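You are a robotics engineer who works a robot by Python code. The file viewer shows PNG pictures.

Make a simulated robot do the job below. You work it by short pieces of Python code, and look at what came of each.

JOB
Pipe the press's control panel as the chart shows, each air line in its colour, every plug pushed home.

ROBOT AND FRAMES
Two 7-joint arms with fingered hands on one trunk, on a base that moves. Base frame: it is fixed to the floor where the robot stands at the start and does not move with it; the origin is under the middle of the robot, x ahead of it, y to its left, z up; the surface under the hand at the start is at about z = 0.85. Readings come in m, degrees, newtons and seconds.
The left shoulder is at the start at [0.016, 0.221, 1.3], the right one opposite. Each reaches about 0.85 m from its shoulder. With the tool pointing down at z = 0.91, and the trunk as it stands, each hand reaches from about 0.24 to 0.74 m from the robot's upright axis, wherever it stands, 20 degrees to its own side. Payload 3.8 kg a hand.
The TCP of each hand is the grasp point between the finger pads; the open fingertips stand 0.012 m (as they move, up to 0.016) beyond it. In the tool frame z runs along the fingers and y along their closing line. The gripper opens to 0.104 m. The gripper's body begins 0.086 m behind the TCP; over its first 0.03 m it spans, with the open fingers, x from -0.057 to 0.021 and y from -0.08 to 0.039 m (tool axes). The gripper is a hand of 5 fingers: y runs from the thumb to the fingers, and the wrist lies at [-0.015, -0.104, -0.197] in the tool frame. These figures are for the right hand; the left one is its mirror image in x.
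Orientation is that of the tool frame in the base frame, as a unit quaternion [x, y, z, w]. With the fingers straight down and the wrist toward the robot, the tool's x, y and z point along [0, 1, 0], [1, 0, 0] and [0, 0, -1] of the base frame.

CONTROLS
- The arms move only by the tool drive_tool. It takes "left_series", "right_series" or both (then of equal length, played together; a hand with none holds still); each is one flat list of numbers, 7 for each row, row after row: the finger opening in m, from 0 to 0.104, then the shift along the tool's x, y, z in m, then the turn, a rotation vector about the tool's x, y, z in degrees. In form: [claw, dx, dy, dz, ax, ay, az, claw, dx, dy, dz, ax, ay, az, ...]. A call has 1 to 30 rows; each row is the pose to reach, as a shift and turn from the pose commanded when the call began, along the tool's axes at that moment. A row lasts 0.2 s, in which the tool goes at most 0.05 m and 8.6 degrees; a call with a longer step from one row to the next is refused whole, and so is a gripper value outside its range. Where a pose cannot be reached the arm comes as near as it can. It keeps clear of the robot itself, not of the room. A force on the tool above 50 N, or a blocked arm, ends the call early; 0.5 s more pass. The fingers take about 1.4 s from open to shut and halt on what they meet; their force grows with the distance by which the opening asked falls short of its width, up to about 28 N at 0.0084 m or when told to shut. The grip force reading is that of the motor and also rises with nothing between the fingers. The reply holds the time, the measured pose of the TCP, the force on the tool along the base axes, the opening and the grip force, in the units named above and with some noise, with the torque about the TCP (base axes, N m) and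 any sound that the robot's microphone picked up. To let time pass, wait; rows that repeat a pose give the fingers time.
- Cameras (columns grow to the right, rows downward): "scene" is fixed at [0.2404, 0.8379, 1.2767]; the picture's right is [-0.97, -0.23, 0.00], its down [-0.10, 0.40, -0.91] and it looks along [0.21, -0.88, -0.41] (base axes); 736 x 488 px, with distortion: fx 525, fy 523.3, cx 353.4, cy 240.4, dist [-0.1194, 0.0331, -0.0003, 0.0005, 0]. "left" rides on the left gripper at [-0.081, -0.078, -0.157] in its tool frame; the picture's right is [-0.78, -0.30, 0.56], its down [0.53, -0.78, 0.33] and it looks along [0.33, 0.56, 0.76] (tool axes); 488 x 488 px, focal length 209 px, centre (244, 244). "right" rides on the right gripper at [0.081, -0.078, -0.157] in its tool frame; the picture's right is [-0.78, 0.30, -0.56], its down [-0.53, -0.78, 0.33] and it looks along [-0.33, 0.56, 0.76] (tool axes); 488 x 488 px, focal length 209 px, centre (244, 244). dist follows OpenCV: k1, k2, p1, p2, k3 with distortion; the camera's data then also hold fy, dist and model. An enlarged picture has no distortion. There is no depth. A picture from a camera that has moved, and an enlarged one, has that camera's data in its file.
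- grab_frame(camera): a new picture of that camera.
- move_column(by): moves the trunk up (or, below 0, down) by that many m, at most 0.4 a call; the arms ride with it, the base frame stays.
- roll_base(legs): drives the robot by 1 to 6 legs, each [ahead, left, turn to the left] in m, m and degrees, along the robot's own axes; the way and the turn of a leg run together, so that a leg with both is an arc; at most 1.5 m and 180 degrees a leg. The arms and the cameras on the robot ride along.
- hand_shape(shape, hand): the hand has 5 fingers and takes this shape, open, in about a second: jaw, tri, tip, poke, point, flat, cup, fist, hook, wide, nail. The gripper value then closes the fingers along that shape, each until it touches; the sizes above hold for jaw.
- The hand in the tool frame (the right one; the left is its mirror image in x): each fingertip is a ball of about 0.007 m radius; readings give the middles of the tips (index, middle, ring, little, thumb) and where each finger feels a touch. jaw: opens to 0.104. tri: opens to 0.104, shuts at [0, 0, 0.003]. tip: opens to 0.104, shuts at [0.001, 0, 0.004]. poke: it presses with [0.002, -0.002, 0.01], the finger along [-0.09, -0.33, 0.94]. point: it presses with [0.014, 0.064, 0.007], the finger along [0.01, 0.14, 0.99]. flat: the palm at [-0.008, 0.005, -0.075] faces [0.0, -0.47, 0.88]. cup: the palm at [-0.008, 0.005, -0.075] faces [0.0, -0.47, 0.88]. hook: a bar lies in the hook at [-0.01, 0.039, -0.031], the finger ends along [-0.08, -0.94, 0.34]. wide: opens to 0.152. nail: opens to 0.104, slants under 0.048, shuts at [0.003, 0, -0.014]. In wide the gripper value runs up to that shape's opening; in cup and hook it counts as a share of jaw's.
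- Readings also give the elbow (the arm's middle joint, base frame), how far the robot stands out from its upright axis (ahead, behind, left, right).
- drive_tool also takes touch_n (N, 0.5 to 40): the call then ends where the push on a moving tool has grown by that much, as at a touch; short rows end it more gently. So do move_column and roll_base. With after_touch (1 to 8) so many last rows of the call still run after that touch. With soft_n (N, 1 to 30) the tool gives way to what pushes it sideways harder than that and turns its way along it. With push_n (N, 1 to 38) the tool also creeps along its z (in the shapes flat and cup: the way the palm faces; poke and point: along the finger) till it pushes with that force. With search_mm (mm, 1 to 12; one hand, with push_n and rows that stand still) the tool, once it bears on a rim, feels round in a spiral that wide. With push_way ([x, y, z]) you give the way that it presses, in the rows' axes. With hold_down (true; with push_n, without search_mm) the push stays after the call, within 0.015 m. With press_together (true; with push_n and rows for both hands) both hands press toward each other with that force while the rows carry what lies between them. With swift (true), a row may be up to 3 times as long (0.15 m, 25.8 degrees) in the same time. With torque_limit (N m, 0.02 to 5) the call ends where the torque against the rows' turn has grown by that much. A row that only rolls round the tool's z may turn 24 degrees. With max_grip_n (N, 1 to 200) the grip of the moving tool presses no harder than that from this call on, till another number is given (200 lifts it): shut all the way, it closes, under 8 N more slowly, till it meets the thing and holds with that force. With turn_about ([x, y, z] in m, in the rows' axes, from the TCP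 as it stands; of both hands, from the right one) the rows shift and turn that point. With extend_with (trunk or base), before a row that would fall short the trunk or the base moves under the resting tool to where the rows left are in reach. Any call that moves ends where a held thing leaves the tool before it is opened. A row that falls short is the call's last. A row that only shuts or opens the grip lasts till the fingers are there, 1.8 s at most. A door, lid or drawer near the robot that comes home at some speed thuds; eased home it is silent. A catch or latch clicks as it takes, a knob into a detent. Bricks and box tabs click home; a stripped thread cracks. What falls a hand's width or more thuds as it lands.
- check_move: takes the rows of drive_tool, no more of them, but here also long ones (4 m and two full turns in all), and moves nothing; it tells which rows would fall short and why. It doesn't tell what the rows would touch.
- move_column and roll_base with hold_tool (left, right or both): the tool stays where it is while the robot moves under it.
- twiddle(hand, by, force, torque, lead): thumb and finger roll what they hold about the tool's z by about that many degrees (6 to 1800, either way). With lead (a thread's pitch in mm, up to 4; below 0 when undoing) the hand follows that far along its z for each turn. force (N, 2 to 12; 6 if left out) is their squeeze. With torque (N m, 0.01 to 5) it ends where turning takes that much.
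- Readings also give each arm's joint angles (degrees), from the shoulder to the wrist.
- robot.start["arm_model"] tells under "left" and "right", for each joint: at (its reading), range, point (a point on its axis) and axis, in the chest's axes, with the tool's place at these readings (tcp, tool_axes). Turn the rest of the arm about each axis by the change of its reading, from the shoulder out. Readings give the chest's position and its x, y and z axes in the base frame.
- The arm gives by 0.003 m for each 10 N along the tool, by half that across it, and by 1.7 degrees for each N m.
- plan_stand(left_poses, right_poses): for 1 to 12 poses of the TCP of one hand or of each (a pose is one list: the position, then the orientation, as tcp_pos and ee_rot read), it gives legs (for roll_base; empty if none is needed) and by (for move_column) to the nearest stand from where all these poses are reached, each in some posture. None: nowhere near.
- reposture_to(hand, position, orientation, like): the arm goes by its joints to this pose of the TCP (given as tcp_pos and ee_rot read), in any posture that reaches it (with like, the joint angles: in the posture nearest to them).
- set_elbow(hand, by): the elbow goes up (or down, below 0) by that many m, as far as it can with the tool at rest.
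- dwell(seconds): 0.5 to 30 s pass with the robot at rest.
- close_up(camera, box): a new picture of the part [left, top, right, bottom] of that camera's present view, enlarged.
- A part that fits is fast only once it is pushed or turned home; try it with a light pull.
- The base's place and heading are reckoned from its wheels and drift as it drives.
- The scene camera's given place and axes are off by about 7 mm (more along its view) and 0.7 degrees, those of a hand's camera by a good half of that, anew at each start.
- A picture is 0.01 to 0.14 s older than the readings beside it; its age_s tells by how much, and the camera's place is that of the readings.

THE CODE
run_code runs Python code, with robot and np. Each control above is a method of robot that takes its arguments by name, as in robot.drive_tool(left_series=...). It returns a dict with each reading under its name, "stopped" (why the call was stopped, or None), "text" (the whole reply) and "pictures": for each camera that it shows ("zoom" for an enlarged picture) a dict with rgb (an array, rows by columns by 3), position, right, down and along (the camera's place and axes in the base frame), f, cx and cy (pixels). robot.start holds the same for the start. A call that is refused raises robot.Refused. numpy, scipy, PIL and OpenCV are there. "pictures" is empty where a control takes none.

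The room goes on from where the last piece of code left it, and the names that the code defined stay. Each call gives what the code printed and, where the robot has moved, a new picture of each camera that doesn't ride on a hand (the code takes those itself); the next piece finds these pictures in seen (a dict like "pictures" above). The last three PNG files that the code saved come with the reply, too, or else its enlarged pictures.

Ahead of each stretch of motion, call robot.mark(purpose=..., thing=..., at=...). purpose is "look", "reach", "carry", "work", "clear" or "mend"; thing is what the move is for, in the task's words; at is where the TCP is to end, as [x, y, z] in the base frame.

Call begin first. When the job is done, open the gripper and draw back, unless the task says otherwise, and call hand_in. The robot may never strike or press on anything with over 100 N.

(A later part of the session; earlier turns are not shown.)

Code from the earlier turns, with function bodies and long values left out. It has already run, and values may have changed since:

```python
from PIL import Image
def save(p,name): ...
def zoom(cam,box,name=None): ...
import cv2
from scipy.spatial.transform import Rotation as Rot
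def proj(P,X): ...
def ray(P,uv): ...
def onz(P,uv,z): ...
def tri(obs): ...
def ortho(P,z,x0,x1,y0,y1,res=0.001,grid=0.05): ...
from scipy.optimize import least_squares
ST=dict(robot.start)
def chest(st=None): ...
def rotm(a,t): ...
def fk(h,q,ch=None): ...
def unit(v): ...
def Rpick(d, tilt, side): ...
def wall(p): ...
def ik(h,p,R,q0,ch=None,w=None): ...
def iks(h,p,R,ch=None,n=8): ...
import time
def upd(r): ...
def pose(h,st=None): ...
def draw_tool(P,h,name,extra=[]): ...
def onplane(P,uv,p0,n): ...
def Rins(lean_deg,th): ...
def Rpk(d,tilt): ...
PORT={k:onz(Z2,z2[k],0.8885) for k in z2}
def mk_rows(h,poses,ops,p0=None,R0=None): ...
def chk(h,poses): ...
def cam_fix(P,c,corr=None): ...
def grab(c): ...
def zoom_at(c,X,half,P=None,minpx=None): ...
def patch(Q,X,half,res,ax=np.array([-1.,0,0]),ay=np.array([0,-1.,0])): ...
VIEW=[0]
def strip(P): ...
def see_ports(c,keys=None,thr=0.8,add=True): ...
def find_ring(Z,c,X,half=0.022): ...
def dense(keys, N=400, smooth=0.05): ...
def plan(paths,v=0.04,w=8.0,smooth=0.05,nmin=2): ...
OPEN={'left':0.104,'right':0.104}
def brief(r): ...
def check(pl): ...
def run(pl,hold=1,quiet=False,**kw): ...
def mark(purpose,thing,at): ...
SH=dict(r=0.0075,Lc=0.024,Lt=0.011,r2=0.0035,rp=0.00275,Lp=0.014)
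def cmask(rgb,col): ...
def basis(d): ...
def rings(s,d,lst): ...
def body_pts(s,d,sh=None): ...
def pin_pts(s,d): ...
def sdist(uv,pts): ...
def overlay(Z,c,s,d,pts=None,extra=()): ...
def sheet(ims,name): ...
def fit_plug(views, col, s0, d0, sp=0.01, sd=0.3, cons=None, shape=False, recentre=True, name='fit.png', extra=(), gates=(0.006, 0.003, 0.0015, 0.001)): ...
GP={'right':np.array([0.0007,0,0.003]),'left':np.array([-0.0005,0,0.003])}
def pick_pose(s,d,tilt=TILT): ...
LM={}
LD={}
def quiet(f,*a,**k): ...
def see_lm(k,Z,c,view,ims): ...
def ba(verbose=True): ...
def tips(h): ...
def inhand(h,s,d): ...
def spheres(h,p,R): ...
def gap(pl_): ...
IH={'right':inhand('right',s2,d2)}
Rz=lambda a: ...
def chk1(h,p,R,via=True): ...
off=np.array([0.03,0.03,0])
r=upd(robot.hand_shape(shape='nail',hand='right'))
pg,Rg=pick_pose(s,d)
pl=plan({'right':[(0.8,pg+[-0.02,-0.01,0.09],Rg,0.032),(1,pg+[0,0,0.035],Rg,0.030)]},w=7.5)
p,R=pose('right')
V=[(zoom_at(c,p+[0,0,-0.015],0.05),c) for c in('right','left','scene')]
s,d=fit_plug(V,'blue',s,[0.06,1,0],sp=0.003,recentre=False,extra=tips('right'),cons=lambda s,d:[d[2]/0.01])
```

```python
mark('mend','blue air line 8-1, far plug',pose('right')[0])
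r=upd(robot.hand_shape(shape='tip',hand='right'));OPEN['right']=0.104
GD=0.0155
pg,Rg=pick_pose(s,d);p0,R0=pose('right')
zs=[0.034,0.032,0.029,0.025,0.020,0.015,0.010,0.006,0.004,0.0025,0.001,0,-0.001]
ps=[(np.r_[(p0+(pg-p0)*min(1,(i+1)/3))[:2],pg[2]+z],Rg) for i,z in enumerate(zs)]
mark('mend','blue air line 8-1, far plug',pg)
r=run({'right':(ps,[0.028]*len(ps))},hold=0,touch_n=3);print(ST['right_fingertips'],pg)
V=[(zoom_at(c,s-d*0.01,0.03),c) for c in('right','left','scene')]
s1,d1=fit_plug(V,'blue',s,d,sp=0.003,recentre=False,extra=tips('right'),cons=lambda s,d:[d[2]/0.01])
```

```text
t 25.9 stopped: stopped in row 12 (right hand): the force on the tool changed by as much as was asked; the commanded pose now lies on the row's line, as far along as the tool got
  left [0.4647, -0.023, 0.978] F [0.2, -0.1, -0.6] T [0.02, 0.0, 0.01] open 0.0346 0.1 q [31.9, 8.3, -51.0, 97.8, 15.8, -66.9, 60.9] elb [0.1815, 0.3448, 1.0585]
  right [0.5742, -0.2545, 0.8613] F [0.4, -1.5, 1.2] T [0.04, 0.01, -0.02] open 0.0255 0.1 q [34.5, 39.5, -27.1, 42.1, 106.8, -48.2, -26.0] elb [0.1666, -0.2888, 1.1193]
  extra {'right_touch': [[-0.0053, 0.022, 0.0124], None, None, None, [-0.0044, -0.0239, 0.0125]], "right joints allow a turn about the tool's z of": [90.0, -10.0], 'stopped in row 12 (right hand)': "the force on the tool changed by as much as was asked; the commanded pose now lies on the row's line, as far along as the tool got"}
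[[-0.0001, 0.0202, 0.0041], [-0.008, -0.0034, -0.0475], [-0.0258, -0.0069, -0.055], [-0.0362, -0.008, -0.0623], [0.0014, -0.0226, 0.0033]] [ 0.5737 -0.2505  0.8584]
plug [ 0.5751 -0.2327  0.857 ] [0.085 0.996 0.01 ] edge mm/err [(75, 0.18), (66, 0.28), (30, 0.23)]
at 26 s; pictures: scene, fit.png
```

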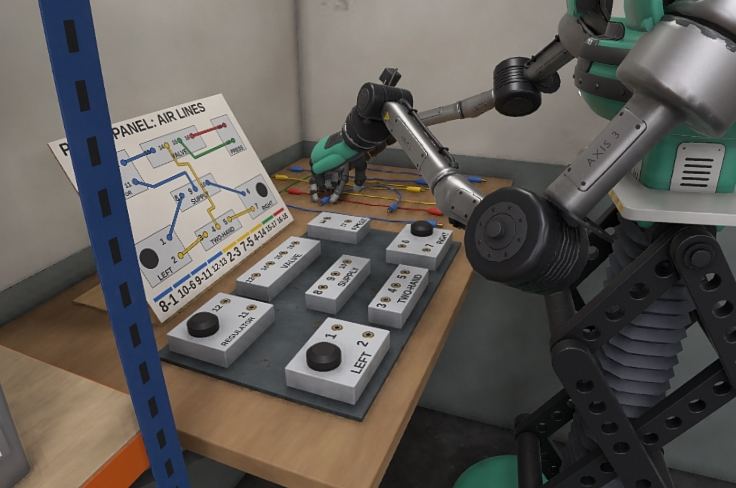

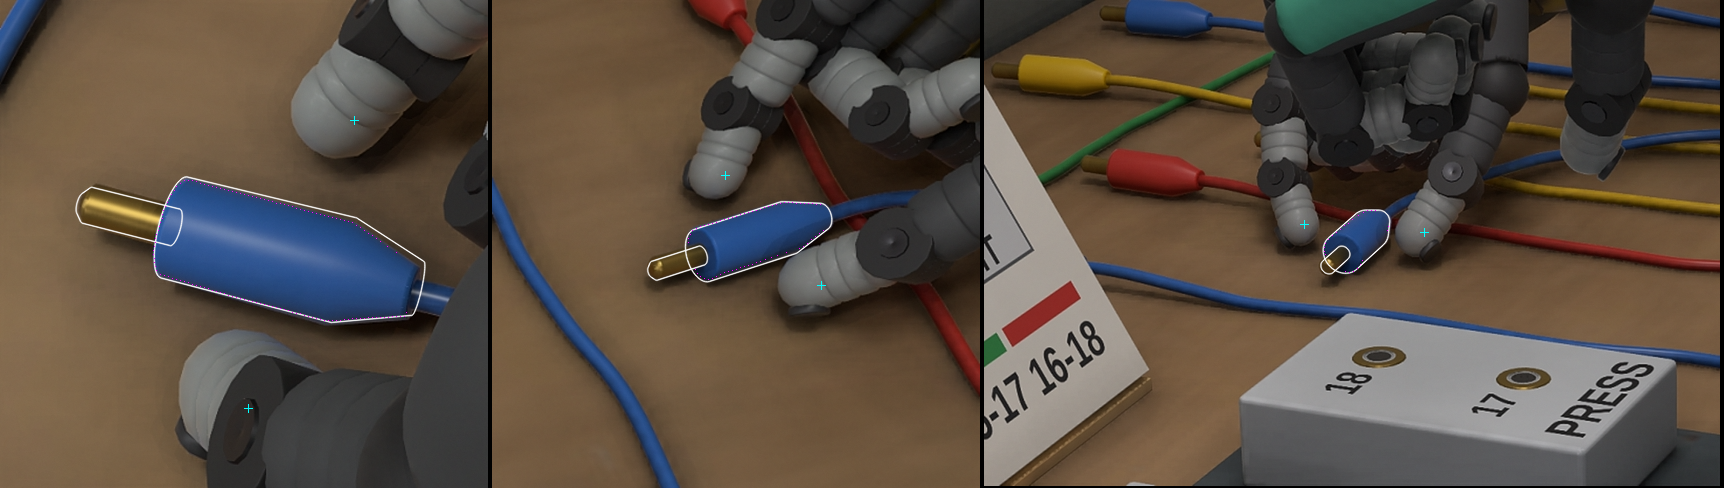

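```python
p0,R0=pose('right');pt=np.r_[pg[:2]+[0,-0.0005],p0[2]-0.0008]
mark('mend','blue air line 8-1, far plug',pt)
r=run({'right':([(pt,Rg)]*3,[0.0]*3)},hold=0,max_grip_n=7)
def look_in(h,cams,col,name='fit.png',guess=None,sp=0.003,sd=0.15):
    p,R=pose(h);a,b=guess or IH[h];s=p+R@a;d=R@b
    V=[(zoom_at(c,s-d*0.008,0.03),c) for c in cams]
    def cons(s,d):
        a=R.T@(s-p);b=R.T@d;t=(a-np.array([0,0,0.005]))@b;return [((a-t*b)[1]+0.0003)/0.0007]
    s,d=fit_plug(V,col,s,d,sp=sp,sd=sd,recentre=False,extra=tips(h),cons=cons,name=name)
    a,b=inhand(h,s,d);c0=np.array([0.0005 if h=='right' else -0.0005,0,0.005]);t=(a-c0)@b;n=unit(np.cross([0,1,0],b))
    print('  grasp %.1f mm behind shoulder, axis %.1f mm out past pads'%(t*1e3,-(a-c0)@n*1e3));IH[h]=(a,b);return s,d
IH['right']=(pose('right')[1].T@(s1-pose('right')[0]),pose('right')[1].T@d1)
look_in('right',['right','left'],'blue','f0.png')
p0,R0=pose('right');mark('mend','blue air line 8-1',p0+[0,0,0.03])
r=run({'right':([(p0+[0,0,z],R0) for z in(0.004,0.012,0.021,0.028,0.03)],[0.0]*5)},hold=1)
look_in('right',['right','left'],'blue','f1.png')
r=upd(robot.dwell(seconds=3));brief(r)
look_in('right',['right','left'],'blue','f2.png')
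```

```text
t 26.9 stopped: None
  left [0.4647, -0.0229, 0.978] F [-0.4, 0.7, -0.1] T [0.0, -0.01, -0.01] open 0.0346 0.1 q [31.9, 8.3, -51.0, 97.8, 15.8, -66.9, 60.9] elb [0.1815, 0.3448, 1.0585]
  right [0.5729, -0.2491, 0.8615] F [-1.0, 0.4, 1.4] T [0.05, 0.04, -0.01] open 0.0088 3.4 q [33.6, 39.8, -27.2, 43.9, 106.5, -47.5, -24.9] elb [0.1636, -0.2913, 1.1168]
  extra {'left_mean force': [0.1, -0.06, 0.07], 'right_mean force': [-0.25, -0.15, 1.87], 'right_touch': [[0.0006, 0.0041, 0.0054], None, None, None, [-0.0023, -0.0111, 0.0078]], "right joints allow a turn about the tool's z of": [90.0, -10.0]}
plug [ 0.5748 -0.2321  0.8553] [ 0.116  0.992 -0.053] edge mm/err [(52, 0.09), (44, 0.1)]
in hand right [0.0085 0.0004 0.0161] [0.706 0.032 0.707] angle 45.0
  grasp 13.5 mm behind shoulder, axis 2.2 mm out past pads
t 28.6 stopped: None
  left [0.4648, -0.023, 0.978] F [0.0, 0.4, -0.8] T [-0.02, -0.01, 0.0] open 0.0346 0.2 q [31.9, 8.3, -51.0, 97.8, 15.8, -66.9, 60.9] elb [0.1815, 0.3448, 1.0585]
  right [0.5726, -0.2486, 0.89] F [-0.1, 0.2, -0.5] T [0.0, 0.02, -0.04] open 0.0076 2.9 q [31.8, 43.9, -27.5, 52.1, 104.9, -46.9, -17.8] elb [0.1513, -0.3046, 1.1253]
  extra {'right_touch': [[0.0001, 0.0048, 0.0048], None, None, None, [-0.0007, -0.0077, 0.005]], "right joints allow a turn about the tool's z of": [100.0, -20.0]}
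plug [ 0.5757 -0.2316  0.8837] [ 0.113  0.993 -0.038] edge mm/err [(51, 0.06), (44, 0.15)]
in hand right [0.0086 0.0016 0.0162] [0.716 0.029 0.697] angle 45.8
  grasp 13.7 mm behind shoulder, axis 2.4 mm out past pads
t 31.6 stopped: None
  left [0.4648, -0.0231, 0.978] F [0.6, -0.3, -0.2] T [0.02, 0.0, -0.03] open 0.0346 0.0 q [31.9, 8.3, -51.0, 97.8, 15.8, -66.9, 60.9] elb [0.1815, 0.3448, 1.0585]
  right [0.5726, -0.2487, 0.8899] F [0.4, -0.6, 0.0] T [0.0, 0.01, 0.02] open 0.0077 3.2 q [31.8, 43.9, -27.5, 52.0, 105.0, -47.0, -17.9] elb [0.1513, -0.3046, 1.1253]
  extra {'left_mean force': [0.18, 0.08, 0.11], 'right_mean force': [0.09, -0.02, -0.28], 'right_touch': [[-0.0002, 0.0053, 0.005], None, None, None, [-0.0003, -0.0075, 0.0041]]}
plug [ 0.5754 -0.232   0.8841] [ 0.123  0.99  -0.071] edge mm/err [(52, 0.07), (44, 0.14)]
in hand right [0.0086 0.0014 0.0156] [0.692 0.039 0.721] angle 43.8
  grasp 13.4 mm behind shoulder, axis 1.5 mm out past pads
at 32 s; pictures: scene, f0.png, f1.png, f2.png
```

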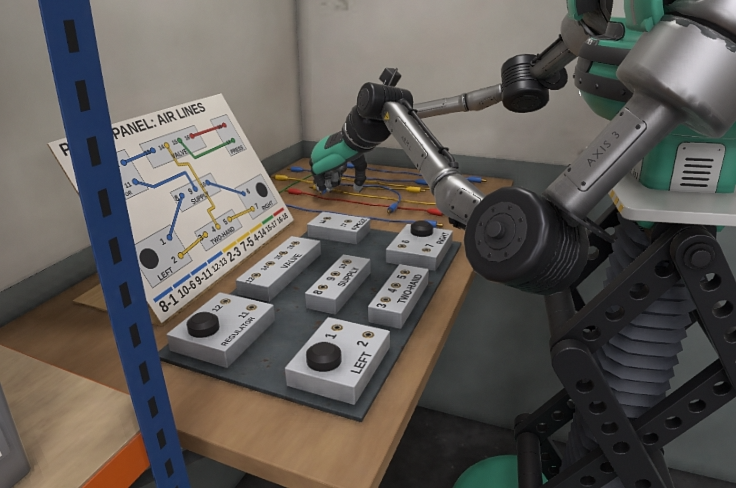

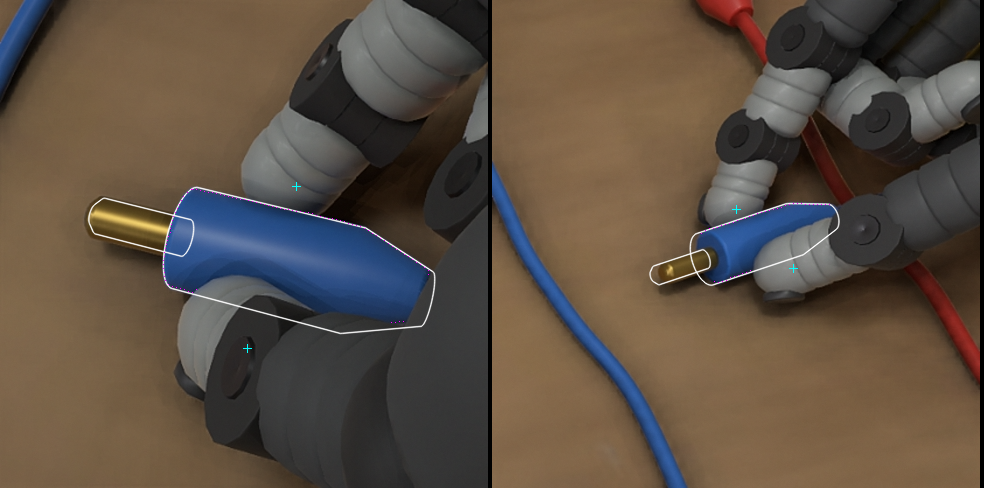

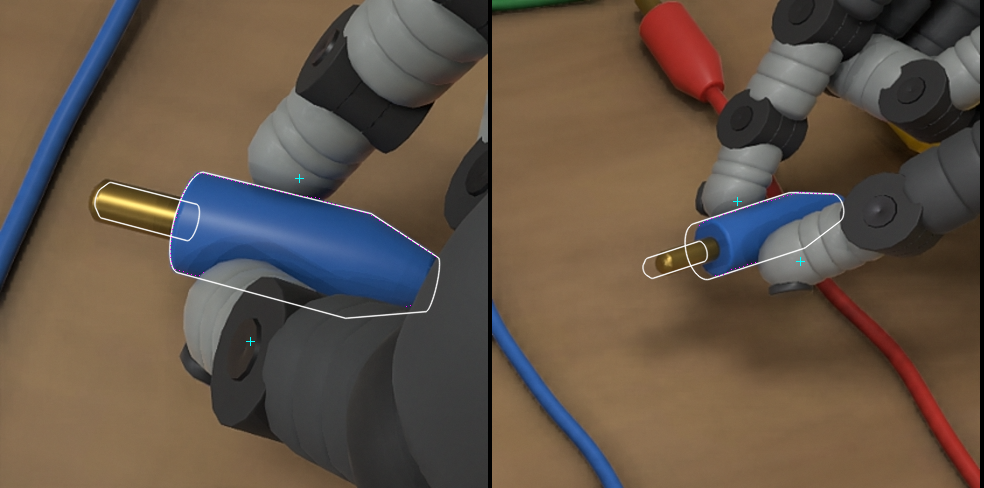

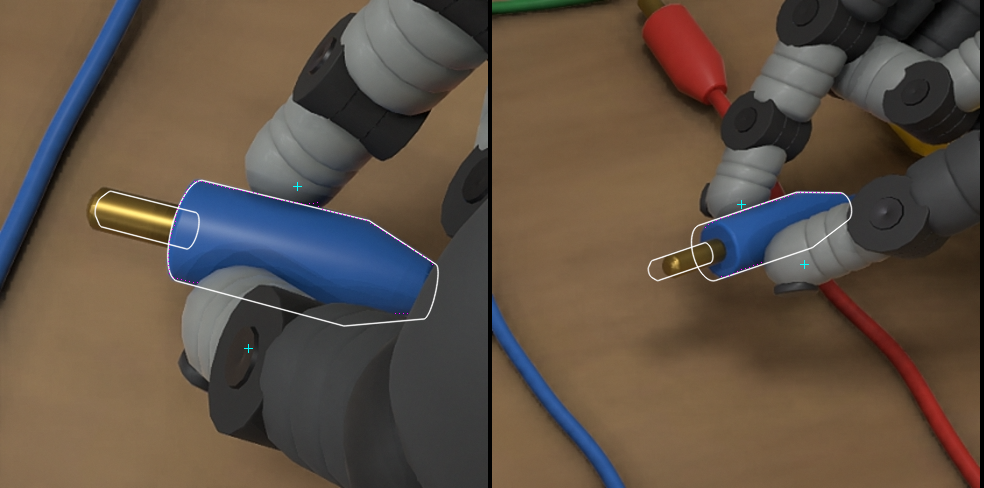

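```python
def pmask(rgb):
    im=cv2.GaussianBlur(np.asarray(rgb).astype(np.uint8),(0,0),0.8);hsv=cv2.cvtColor(im,cv2.COLOR_RGB2HSV);H,S,V=[hsv[...,i].astype(int) for i in range(3)]
    m=(((H>=17)&(H<32)&(S>150)&(V>30))|((H>=19)&(H<32)&(S>80)&(V>150))).astype(np.uint8)
    m=cv2.morphologyEx(m,cv2.MORPH_CLOSE,np.ones((5,5)));return cv2.morphologyEx(m,cv2.MORPH_OPEN,np.ones((3,3)))
def contour(m,step):
    cs=[x for x in cv2.findContours(m,cv2.RETR_EXTERNAL,cv2.CHAIN_APPROX_NONE)[0] if len(x)>20]
    pts=np.concatenate([x[::step,0,:] for x in cs]).astype(float)+0.5 if cs else np.zeros((0,2))
    H,W=m.shape;return pts[(pts[:,0]>2)&(pts[:,1]>2)&(pts[:,0]<W-2)&(pts[:,1]<H-2)]
def fit2(views,col,s0,d0,sp=0.004,sd=0.3,cons=None,name='fit.png',extra=(),starts=None,pin=True):
    views=[v for v in views if v[0] is not None];s0=np.array(s0,float);d0=unit(d0);a,b=basis(d0);V=[]
    for Z,c in views:
        Q=cam_fix(Z,c);ppm=Q['f']/((s0-Q['position'])@Q['along']);step=max(1,int(ppm*0.0004));mb=cmask(Z['rgb'],col)
        if col=='yellow': L=[('u',contour(mb|pmask(Z['rgb']),step))]
        else: L=[('b',contour(mb,step))]+([('p',contour(pmask(Z['rgb']),step))] if pin else [])
        V.append((Q,ppm,step,L))
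    piv=0.014
    def un(x):
        d=unit(d0+(a*x[3]+b*x[4])*40);return s0-d0*piv+x[:3]+d*piv,d
    def err(Q,ppm,kind,pts,Xb,Xp):
        if len(pts)==0: return np.zeros(0)
        e=sdist(proj(Q,Xb),pts) if kind=='b' else sdist(proj(Q,Xp),pts) if kind=='p' else np.minimum(sdist(proj(Q,Xb),pts),sdist(proj(Q,Xp),pts))
        return (e+0.5)/ppm
    def select(x,gate):
        s,d=un(x);Xb,Xp=body_pts(s,d),pin_pts(s,d);sel=[]
        for Q,ppm,step,L in V:
            cord=proj(Q,rings(s,d,[(-0.033,0.003),(-0.047,0.007)]))
            for kind,pts in L:
                if len(pts)==0: continue
                k=(err(Q,ppm,kind,pts,Xb,Xp)<gate)&(sdist(cord,pts)>0);sel.append((Q,ppm,step,kind,pts[k]))
        return sel
    def res(x,sel,sc):
        s,d=un(x);Xb,Xp=body_pts(s,d),pin_pts(s,d);r=[]
        for Q,ppm,step,kind,pts in sel:
            e=err(Q,ppm,kind,pts,Xb,Xp);u=(e/sc)**2
            r.append(np.sign(e)*np.sqrt(np.where(e>0,np.log1p(u/4)*4,u/(1+u)))*sc/0.0002*np.sqrt(step*1000/ppm/2))
        r+=[x[:3]/sp,x[3:5]*40/sd]
        if cons is not None: r.append(np.atleast_1d(cons(s,d)))
        return np.concatenate(r)
    sel0=select(np.zeros(5),0.005);best=None
    for st in (starts or [(0,0),(.3,0),(-.3,0),(0,.3),(0,-.3)]):
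        x=np.r_[0,0,0,np.array(st)/40]
        for sc in(0.0012,0.0005): 
            o=least_squares(res,x,args=(sel0,sc),x_scale=0.001,max_nfev=15);x=o.x
        if best is None or o.cost<best[0]: best=(o.cost,x)
    x=best[1]
    for gate,sc in((0.002,0.0004),(0.001,0.00025)):
        sel=select(x,gate);x=least_squares(res,x,args=(sel,sc),x_scale=0.001,max_nfev=20).x
    s,d=un(x);Xb,Xp=body_pts(s,d),pin_pts(s,d)
    info=[(kind,round((np.abs(err(Q,ppm,kind,pts,Xb,Xp))<0.0004).sum()*step/ppm*1000)) for Q,ppm,step,kind,pts in sel]
    if name: sheet([overlay(Z,c,s,d,None,extra) for Z,c in views],name)
    print('plug',s.round(4),d.round(3),'matched mm',info);return s,d
def look_in(h,cams,col,name='fit.png',guess=None,sp=0.003,sd=0.3,**kw):
    p,R=pose(h);a,b=guess or IH[h];s=p+R@a;d=R@b
    V=[(zoom_at(c,s-d*0.008,0.03),c) for c in cams];LASTV[:]=V
    def cons(s,d):
        a=R.T@(s-p);b=R.T@d;t=(a-np.array([0,0,0.005]))@b;return [((a-t*b)[1]-0.0003)/0.001]
    s,d=fit2(V,col,s,d,sp=sp,sd=sd,extra=tips(h),cons=cons,name=name,**kw)
    a,b=inhand(h,s,d);c0=np.array([0.0005 if h=='right' else -0.0005,0,0.005]);t=(a-c0)@b;n=unit(np.cross([0,1,0],b))
    print('  grasp %.1f mm behind shoulder, axis %.1f mm out past pads'%(t*1e3,-(a-c0)@n*1e3));IH[h]=(a,b);return s,d
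LASTV=[]
t0=time.time();look_in('right',['right','left','scene'],'blue');print(time.time()-t0)
sheet([np.stack([cmask(Z['rgb'],'blue')*255,pmask(Z['rgb'])*255,pmask(Z['rgb'])*0],-1)[::2,::2] for Z,c in LASTV],'m.png')
```

```text
plug [ 0.5747 -0.2319  0.8849] [ 0.066  0.998 -0.012] matched mm [('b', 45), ('p', 22), ('b', 36), ('p', 19), ('b', 6), ('p', 5)]
in hand right [0.0092 0.0007 0.0151] [ 0.734 -0.018  0.679] angle 47.2
  grasp 13.2 mm behind shoulder, axis 1.5 mm out past pads
8.21795392036438
at 32 s; pictures: fit.png, m.png
```

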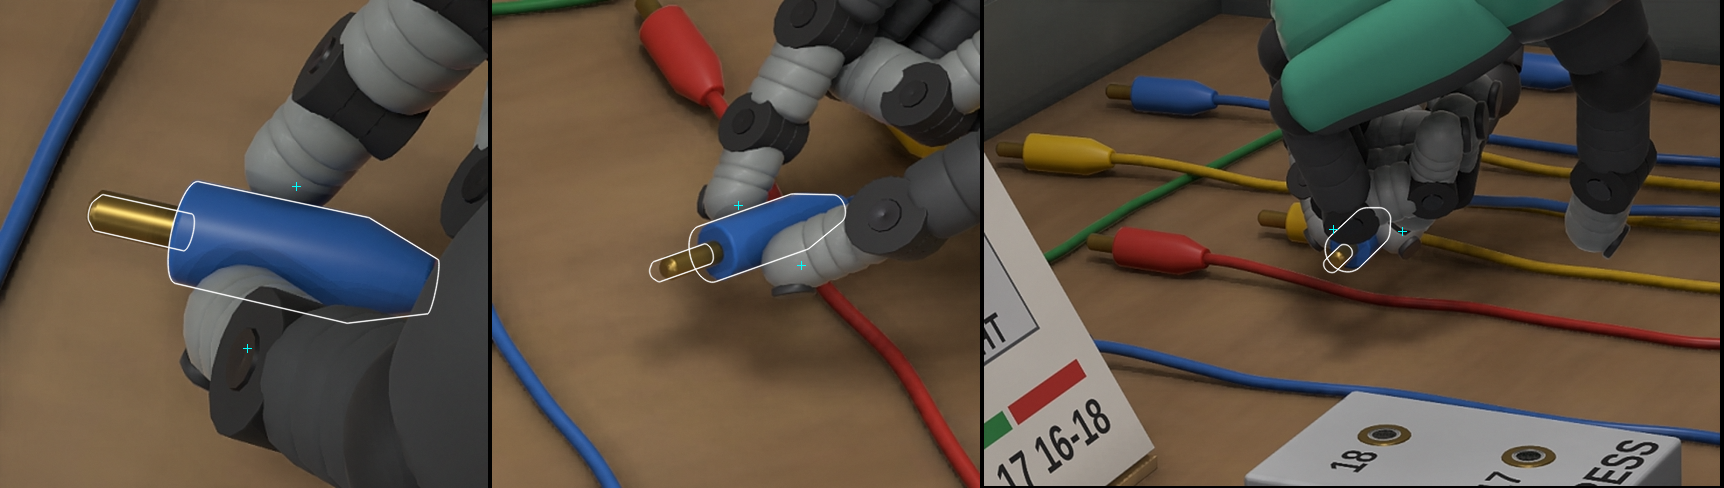

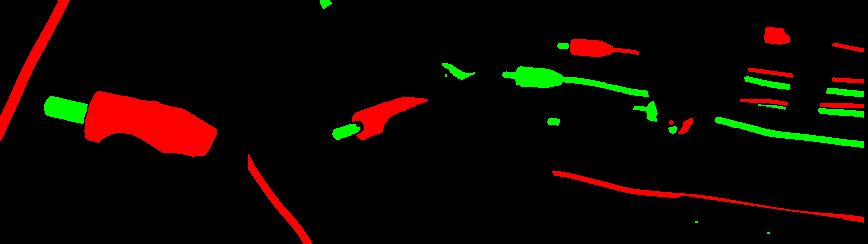

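```python
SH['rp']=0.0029
def look_in(h,cams,col,name='fit.png',guess=None,sp=0.004,sd=0.3,sy=0.0015,**kw):
    p,R=pose(h);a,b=guess or IH[h];s=p+R@a;d=R@b
    V=[(zoom_at(c,s-d*0.008,0.03),c) for c in cams];LASTV[:]=V
    T=ST.get(h+'_touch');c0=np.array([0.0,-0.001,0.005])
    if T and T[0] and T[4]: c0=(c0+(np.array(T[0])+T[4])/2)/2
    def cons(s,d):
        a=R.T@(s-p);b=R.T@d;t=(a-c0)@b;return [((a-t*b)[1]-c0[1])/sy]
    s,d=fit2(V,col,s,d,sp=sp,sd=sd,extra=tips(h),cons=cons,name=name,**kw)
    a,b=inhand(h,s,d);t=(a-c0)@b;n=unit(np.cross([0,1,0],b))
    print('  grasp %.1f mm behind shoulder, axis %.1f mm out past pads, y %.1f'%(t*1e3,-(a-c0)@n*1e3,(a-t*b)[1]*1e3));IH[h]=(a,b);return s,d
g=(IH['right'][0]+np.array([0.0012,-0.0012,-0.0024]),IH['right'][1])
look_in('right',['right','left','scene'],'blue',guess=g,starts=[(0,0)])
```

```text
plug [ 0.5748 -0.232   0.8849] [ 0.074  0.997 -0.02 ] matched mm [('b', 47), ('p', 25), ('b', 37), ('p', 14), ('b', 5), ('p', 4)]
in hand right [0.0091 0.0008 0.015 ] [ 0.729 -0.011  0.684] angle 46.8
  grasp 13.7 mm behind shoulder, axis 1.1 mm out past pads, y 0.9
at 32 s; pictures: fit.png
```

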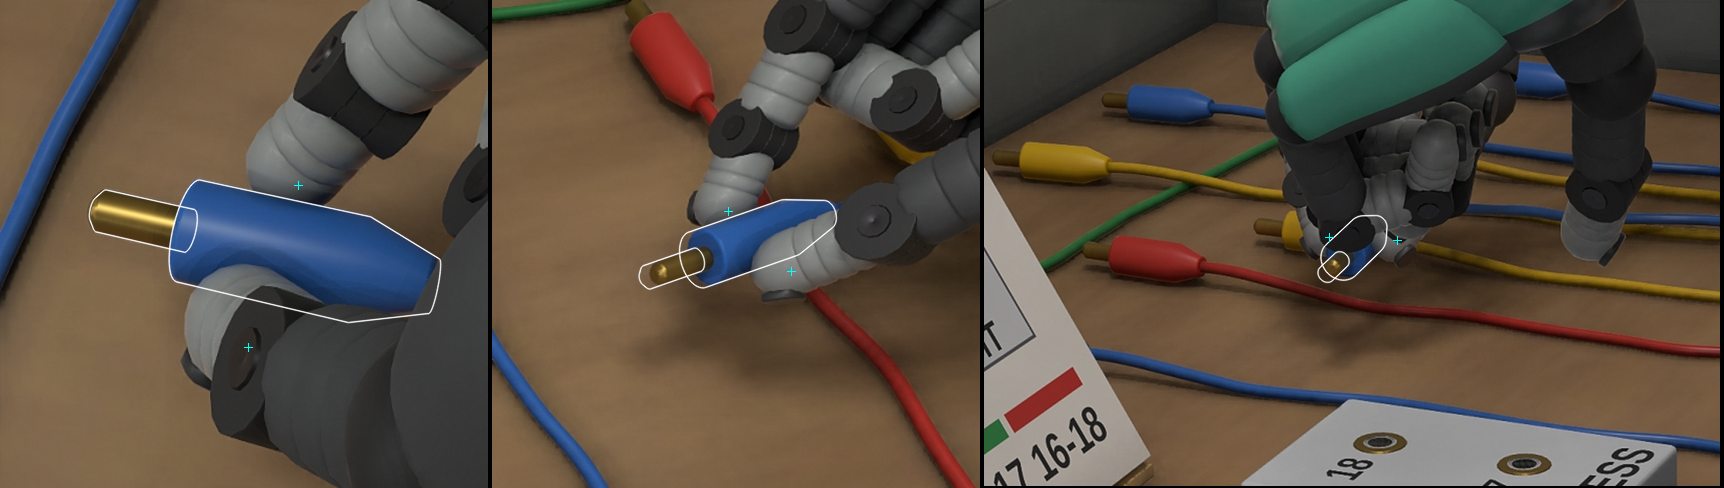

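```python
p0,R0=pose('right');HANG=np.array([0.49,-0.18,1.19]);RH=Rins(180,47)
pl=plan({'right':[(0.15,p0+[-0.01,0.003,0.05],R0,0),(1,HANG,RH,0)]},v=0.03,w=6.5)
pl['right']=(pl['right'][0],[0.0]*len(pl['right'][0]))
print(gap(pl))
if check(pl):
    mark('carry','blue air line 8-1',HANG);run(pl,hold=3,max_grip_n=9)
    sheet([grab('left')['rgb'],grab('right')['rgb']],'hands.png')
    if ST['right_opening']>0.004: look_in('right',['right','scene'],'blue')
```

```text
(0.118, 21, 8, 3)
22 rows: every row is in reach
t 36.8 stopped: None
  left [0.4649, -0.0231, 0.9779] F [0.5, 0.9, 0.6] T [0.01, 0.0, -0.01] open 0.0346 0.1 q [31.8, 8.3, -51.0, 97.6, 15.7, -66.7, 60.9] elb [0.1818, 0.3483, 1.0586]
  right [0.4903, -0.1784, 1.1931] F [1.0, -0.2, 0.0] T [0.0, 0.02, -0.03] open 0.0101 3.6 q [17.1, 79.9, -4.7, 115.8, 106.3, -50.9, -83.8] elb [0.0571, -0.4032, 1.2581]
  extra {'left_mean force': [-0.2, 0.29, -0.07], 'right_mean force': [-0.2, -0.07, -0.46], 'right_touch': [[0.0011, 0.0048, 0.0043], None, None, None, [0.0006, -0.0077, 0.0033]], "right joints allow a turn about the tool's z of": [160.0, -140.0]}
plug [ 0.4921 -0.1794  1.174 ] [-0.287  0.049 -0.957] matched mm [('b', 46), ('p', 15), ('b', 33), ('p', 18)]
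in hand right [ 0.0126 -0.001   0.0144] [0.893 0.045 0.447] angle 63.4
  grasp 15.4 mm behind shoulder, axis 3.5 mm out past pads, y -1.7
at 38 s; pictures: scene, hands.png, fit.png
```

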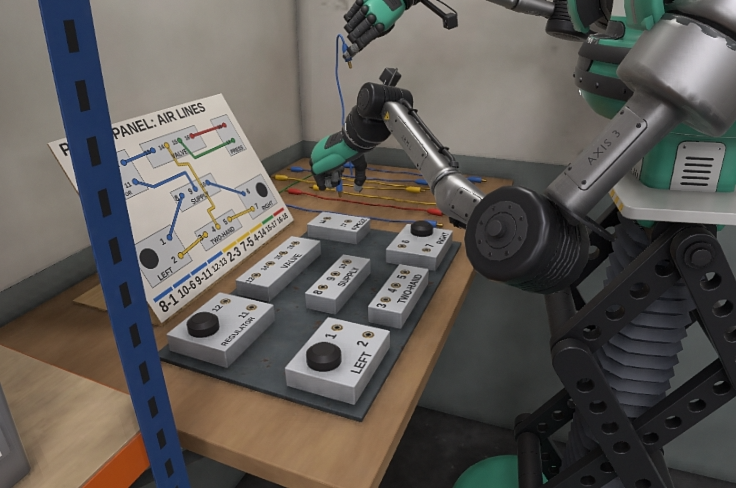

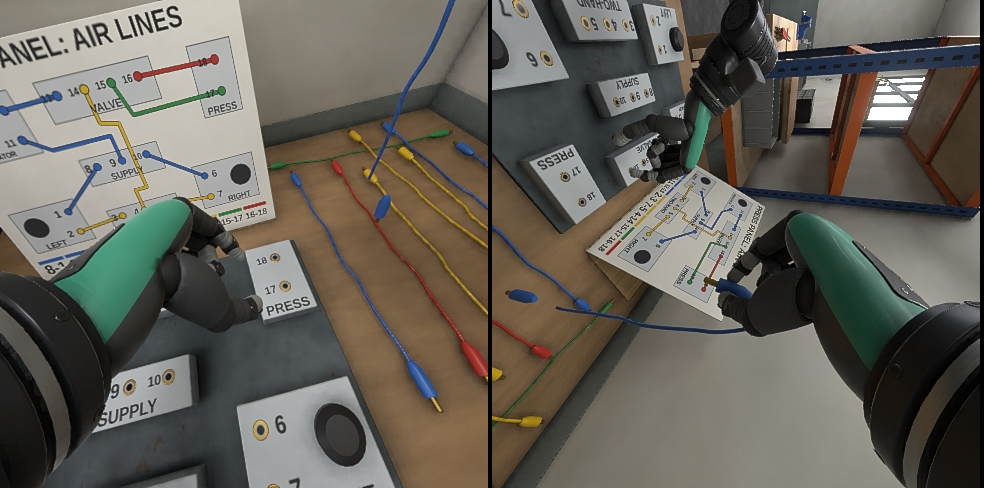

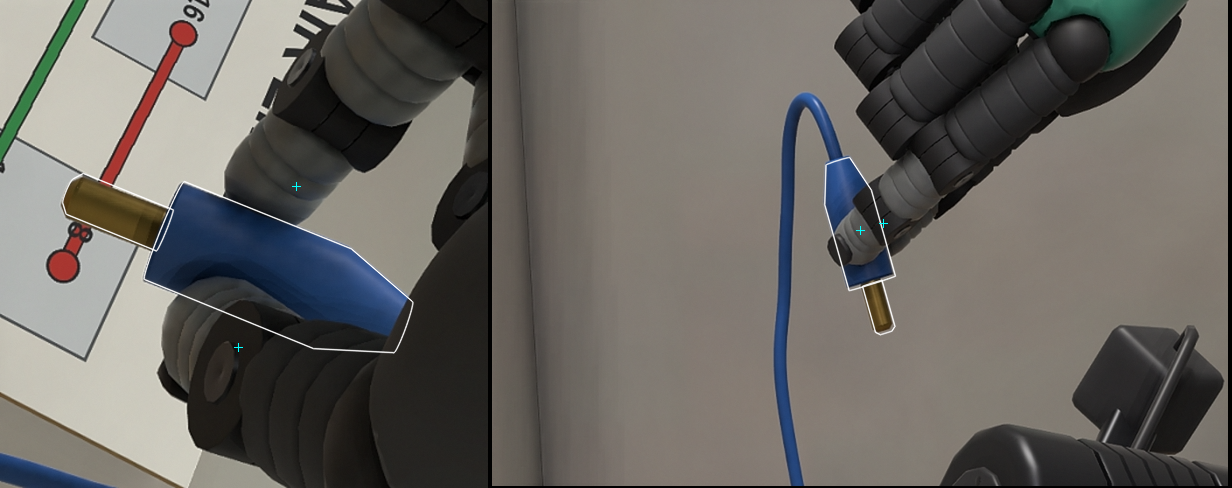

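```python
def blob(P,c,col,X,rad=0.06):
    Q=cam_fix(P,c);m=cmask(P['rgb'],col);ppm=Q['f']/((np.asarray(X)-Q['position'])@Q['along']);k=max(3,int(0.008*ppm))
    mm=cv2.morphologyEx(m,cv2.MORPH_OPEN,cv2.getStructuringElement(cv2.MORPH_ELLIPSE,(k,k)));n,_,stt,cen=cv2.connectedComponentsWithStats(mm)
    if n<2: return None
    dd=np.linalg.norm(cen[1:]-proj(Q,X),axis=1);j=np.argmin(dd)
    return (Q,cen[1+j]+0.5) if dd[j]<rad*ppm else None
ims=[]
for i in range(4):
    A=zoom('left',[310,130,460,280]);ims.append(A['rgb'][::2,::2])
    r=upd(robot.dwell(seconds=0.5));print(r['t'],r['right_opening'],r.get('right_touch'))
sheet(ims,'sw.png')
B=zoom('scene',[300,20,420,220],'sc.png')
look_in('right',['right','scene'],'blue',starts=[(0,0)])
```

```text
40.7 0.0101 [[0.001, 0.0052, 0.0053], None, None, None, [0.0017, -0.0083, 0.0039]]
41.3 0.0101 [[0.0016, 0.0051, 0.0048], None, None, None, [0.0003, -0.0078, 0.0042]]
41.9 0.0101 [[0.0009, 0.0059, 0.0048], None, None, None, [0.0012, -0.0078, 0.0041]]
42.5 0.0095 [[0.0015, 0.0045, 0.0043], None, None, None, [0.0006, -0.0077, 0.0039]]
plug [ 0.4935 -0.1795  1.1742] [-0.249  0.052 -0.967] matched mm [('b', 46), ('p', 15), ('b', 30), ('p', 17)]
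in hand right [ 0.0117 -0.0011  0.0155] [0.875 0.047 0.482] angle 61.1
  grasp 15.0 mm behind shoulder, axis 4.2 mm out past pads, y -1.8
at 43 s; pictures: scene, sw.png, sc.png, fit.png
```

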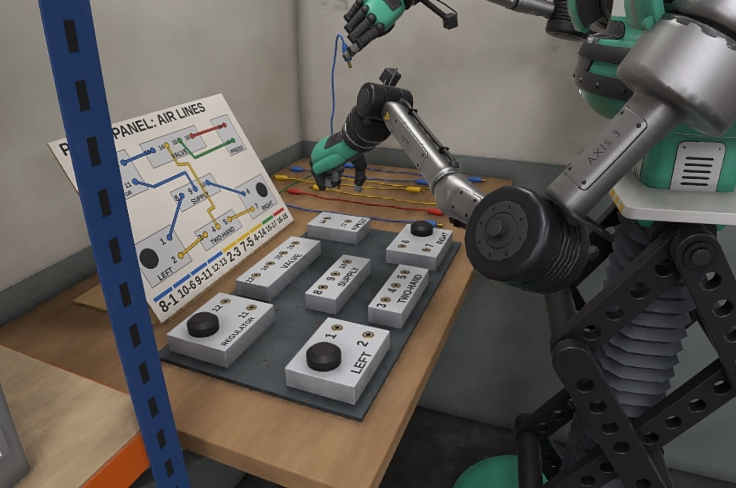

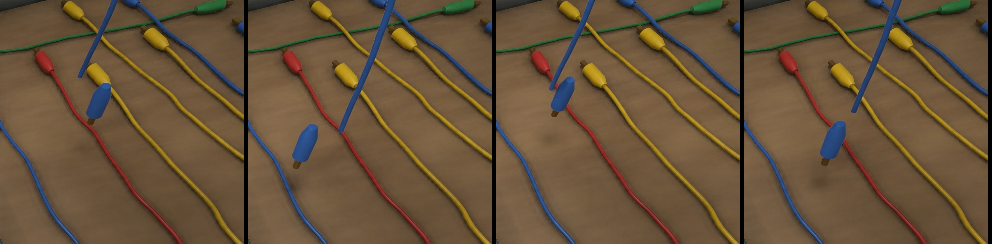

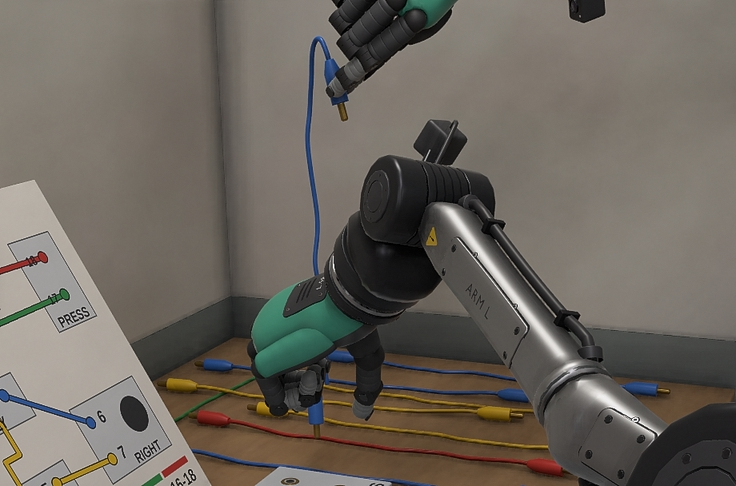

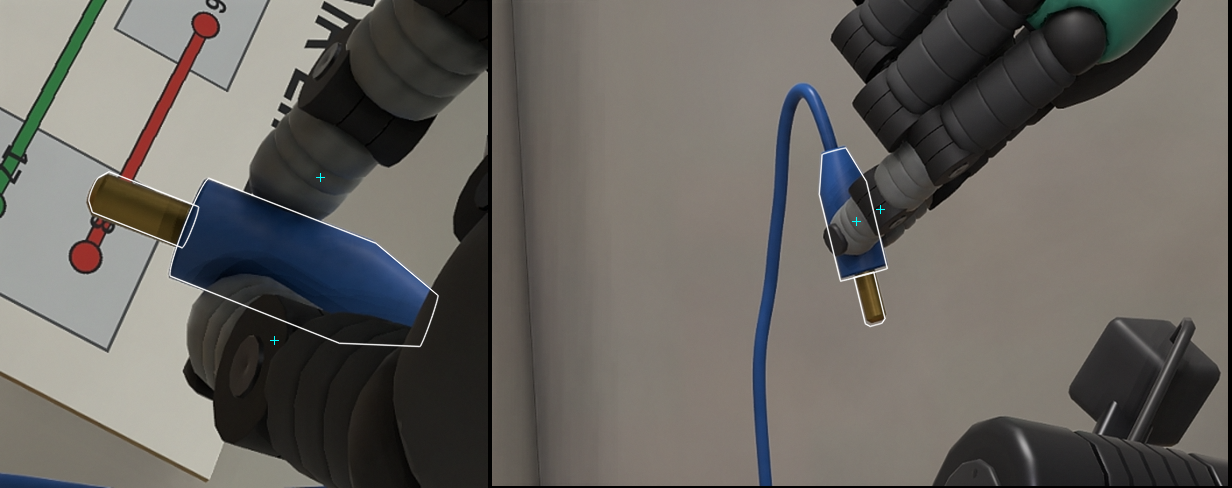

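```python
Qs=cam_fix(B,'scene');tipB=onplane(Qs,(318,439),np.array([0,-0.21,0]),np.array([0,1.,0]));print(tipB)
p0,R0=pose('right');dz=tipB[2]-0.849+0.003;print(dz)
mark('reach','blue air line 8-1, hanging plug',pose('left')[0])
r=upd(robot.hand_shape(shape='tri',hand='left'));OPEN['left']=0.104
mark('carry','blue air line 8-1 (still its swing on the table)',p0-[0,0,dz])
pl=plan({'right':[(1,p0-[0,0,dz],R0,0)]},v=0.012);pl['right']=(pl['right'][0],[0.0]*len(pl['right'][0]))
run(pl,hold=6);print(ST['left_fingertips'])
X=np.array([0.51,-0.21,0.875]);V=[(zoom_at(c,X,0.07),c) for c in('left','scene','right')];sheet([v[0]['rgb'] for v in V if v[0] is not None],'a.png')
```

```text
[ 0.5285 -0.21    0.8759]
0.029866270497401978
t 46.7 stopped: None
  left [0.4648, -0.0231, 0.978] F [-0.1, -0.4, 0.2] T [-0.06, 0.03, -0.03] open 0.0967 0.0 q [31.8, 8.3, -51.0, 97.6, 15.7, -66.7, 60.9] elb [0.1818, 0.3483, 1.0586]
  right [0.4903, -0.1795, 1.1618] F [-0.2, 0.5, -0.6] T [0.01, 0.02, 0.03] open 0.0095 3.5 q [10.2, 79.7, -2.8, 116.0, 105.7, -47.1, -86.6] elb [0.0527, -0.3996, 1.2518]
  extra {'left_mean force': [0.06, -0.04, -0.3], 'right_mean force': [0.27, -0.08, -0.08], 'right_touch': [[0.001, 0.005, 0.005], None, None, None, [0.0001, -0.0083, 0.0038]], "right joints allow a turn about the tool's z of": [120.0, -140.0]}
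[[-0.008, 0.0548, 0.004], [0.0075, 0.0585, 0.0046], [0.0252, -0.0074, -0.0547], [0.0367, -0.0076, -0.0608], [0.0001, -0.0594, 0.0013]]
at 47 s; pictures: scene, a.png
```

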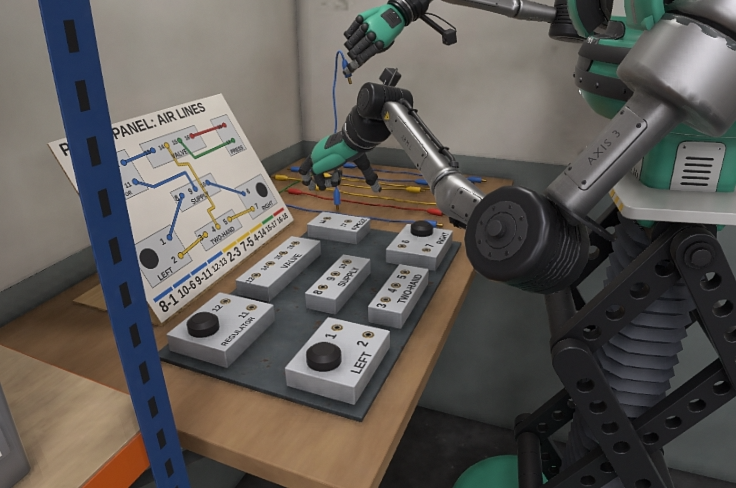

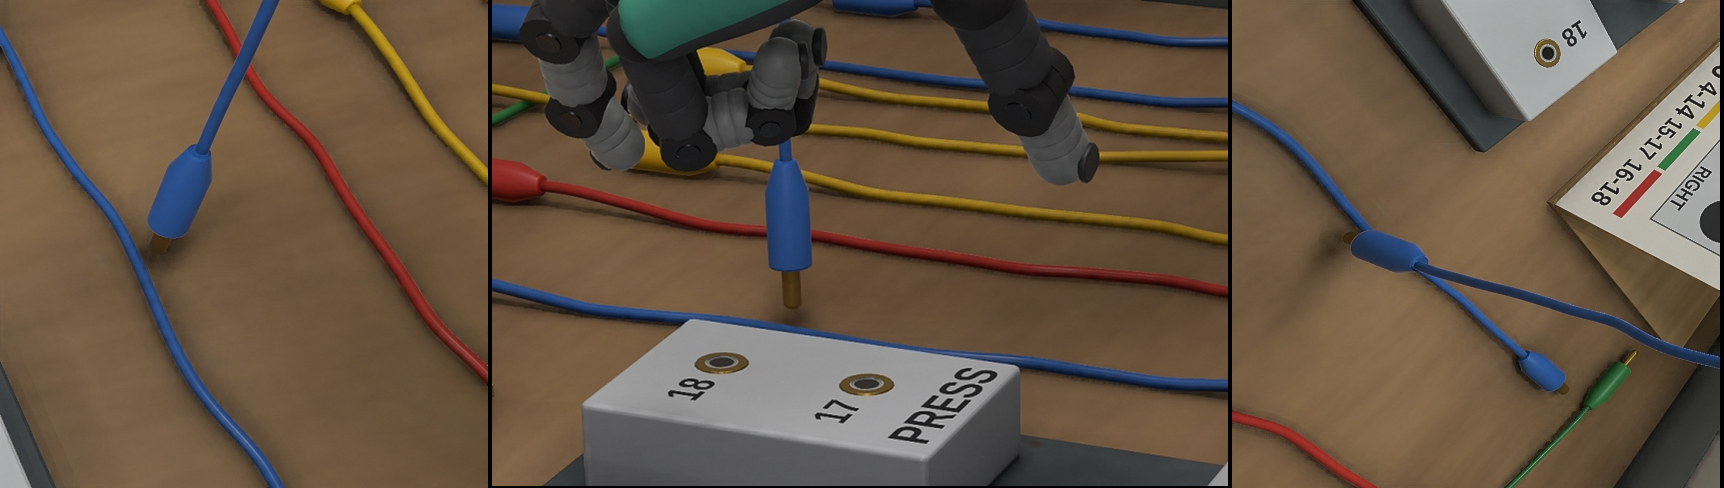

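```python
def find_hanging(cams,col,X,half=0.06,name='fit.png',d0=(0,0,-1),rad=0.06,sd=0.3):
    V=[(zoom_at(c,X,half),c) for c in cams];V=[v for v in V if v[0] is not None];ob=[blob(Z,c,col,X,rad) for Z,c in V]
    A=np.eye(3)*1e-3;b=A@np.asarray(X,float)
    for o in ob:
        if o is None: continue
        oo,dd=ray(*o);M=np.eye(3)-np.outer(dd,dd);A=A+M;b=b+M@oo
    C=np.linalg.solve(A,b);d0=unit(d0);LASTV[:]=V
    return fit2(V,col,C+d0*0.015,d0,sp=0.01,sd=sd,name=name,starts=[(0,0)])
sB,dB=find_hanging(['left','scene','right'],'blue',[0.515,-0.2,0.882],name='f0.png')
sB,dB=find_hanging(['left','scene','right'],'blue',sB-dB*0.012,half=0.04,name='f1.png')
```

```text
plug [ 0.5295 -0.204   0.8716] [-0.045  0.053 -0.998] matched mm [('b', 27), ('p', 2), ('b', 40), ('p', 10), ('b', 30), ('p', 2)]
plug [ 0.5305 -0.2048  0.8716] [ 0.004  0.012 -1.   ] matched mm [('b', 31), ('p', 5), ('b', 47), ('p', 13), ('b', 22), ('p', 4)]
at 52 s; pictures: f0.png, f1.png
```

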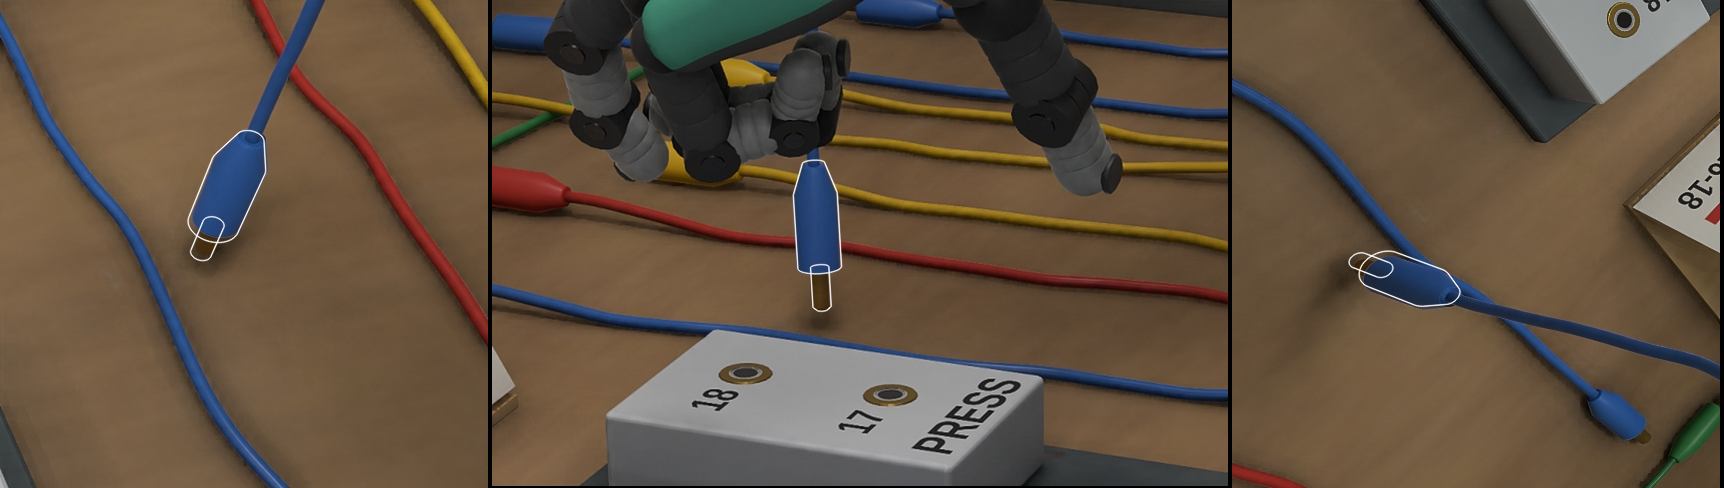

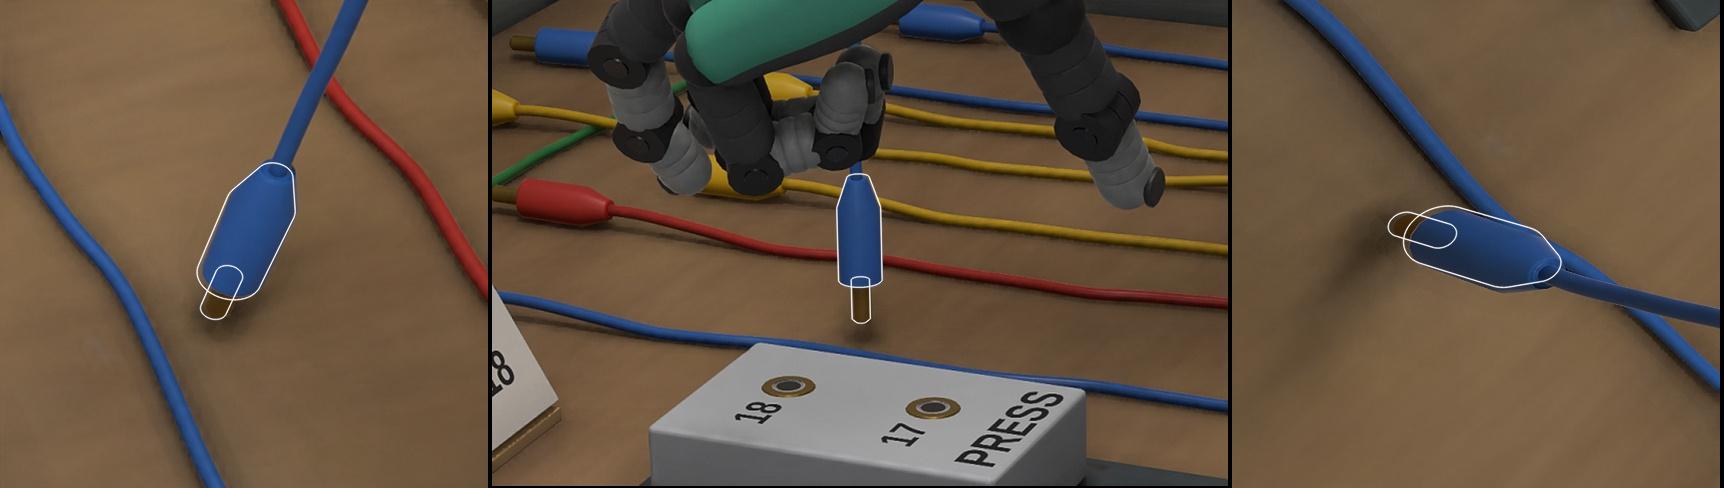

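```python
def triprof(n=10):
    t=np.arange(1,n+1)/n;return np.where(t<.5,2*t*t,1-2*(1-t)**2)
def line(h,p1,R1,u,o):
    p0,R0=pose(h);rv=Rot.from_matrix(R0.T@R1).as_rotvec()
    return ([(p0+(np.asarray(p1)-p0)*a,R0@Rot.from_rotvec(rv*a).as_matrix()) for a in u],[o]*len(u))
GP['left']=np.array([0,0,0.0045]);THL=28
def left_grasp(s,d,lean,th=THL,gd=0.015):
    R=Rins(lean,th);v=np.cross([0,0,-1.],d);R=Rot.from_rotvec(v).as_matrix()@R
    return s-d*gd-R@GP['left'],R
sh=np.array([-0.05,0.04,0.05]);p0,R0=pose('right');u=triprof(10)
pgL,RgL=left_grasp(sB+sh,np.array([0,0,-1.]),85)
pre=pgL+np.array([np.cos(np.radians(85)),np.sin(np.radians(85)),0])*0.035+[0,0,0.005]
pl={'right':line('right',p0+sh,R0,u,0.0),'left':line('left',pre,RgL,u,0.038)}
print(gap(pl))
if check(pl):
    mark('reach','blue air line 8-1, hanging plug',pre);run(pl,hold=3);print(ST['left_fingertips'])
    sB,dB=find_hanging(['left','scene','right'],'blue',sB+sh+[0,0,0.012],half=0.04,name='f0.png',rad=0.03)
    sB2,dB2=find_hanging(['left','scene','right'],'blue',sB+[0,0,0.012],half=0.04,name='f1.png',rad=0.03)
```

```text
(0.052, 7, 8, 10)
10 rows: every row is in reach
t 56.4 stopped: None
  left [0.4842, -0.127, 0.9449] F [0.6, 0.8, -0.3] T [0.0, -0.01, 0.0] open 0.0355 0.1 q [45.5, -5.2, -65.9, 71.5, 15.5, -55.9, 73.8] elb [0.2249, 0.2733, 1.1055]
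  right [0.44, -0.1397, 1.2121] F [0.6, 0.6, -0.9] T [0.0, -0.02, 0.01] open 0.0081 3.6 q [-3.2, 77.5, 20.3, 129.0, 99.5, -53.7, -71.4] elb [0.0422, -0.3998, 1.2446]
  extra {'left_mean force': [0.12, -0.17, -0.21], 'right_mean force': [-0.43, -0.21, -0.1], 'right_touch': [[0.0012, 0.0062, 0.006], None, None, None, [-0.0003, -0.0079, 0.0044]], "left joints allow a turn about the tool's z of": [40.0, -30.0], "right joints allow a turn about the tool's z of": [50.0, -190.0]}
[[-0.0078, 0.0259, 0.0039], [0.0095, 0.0255, 0.0042], [0.0252, -0.0074, -0.0547], [0.0365, -0.0086, -0.0606], [-0.0001, -0.0273, 0.0026]]
plug [ 0.4765 -0.1702  0.9205] [-0.07   0.042 -0.997] matched mm [('b', 20), ('p', 0), ('b', 15), ('p', 11), ('b', 26), ('p', 5)]
plug [ 0.4764 -0.1702  0.9204] [-0.08   0.042 -0.996] matched mm [('b', 18), ('p', 0), ('b', 15), ('p', 12), ('b', 25), ('p', 5)]
at 56 s; pictures: scene, f0.png, f1.png
```

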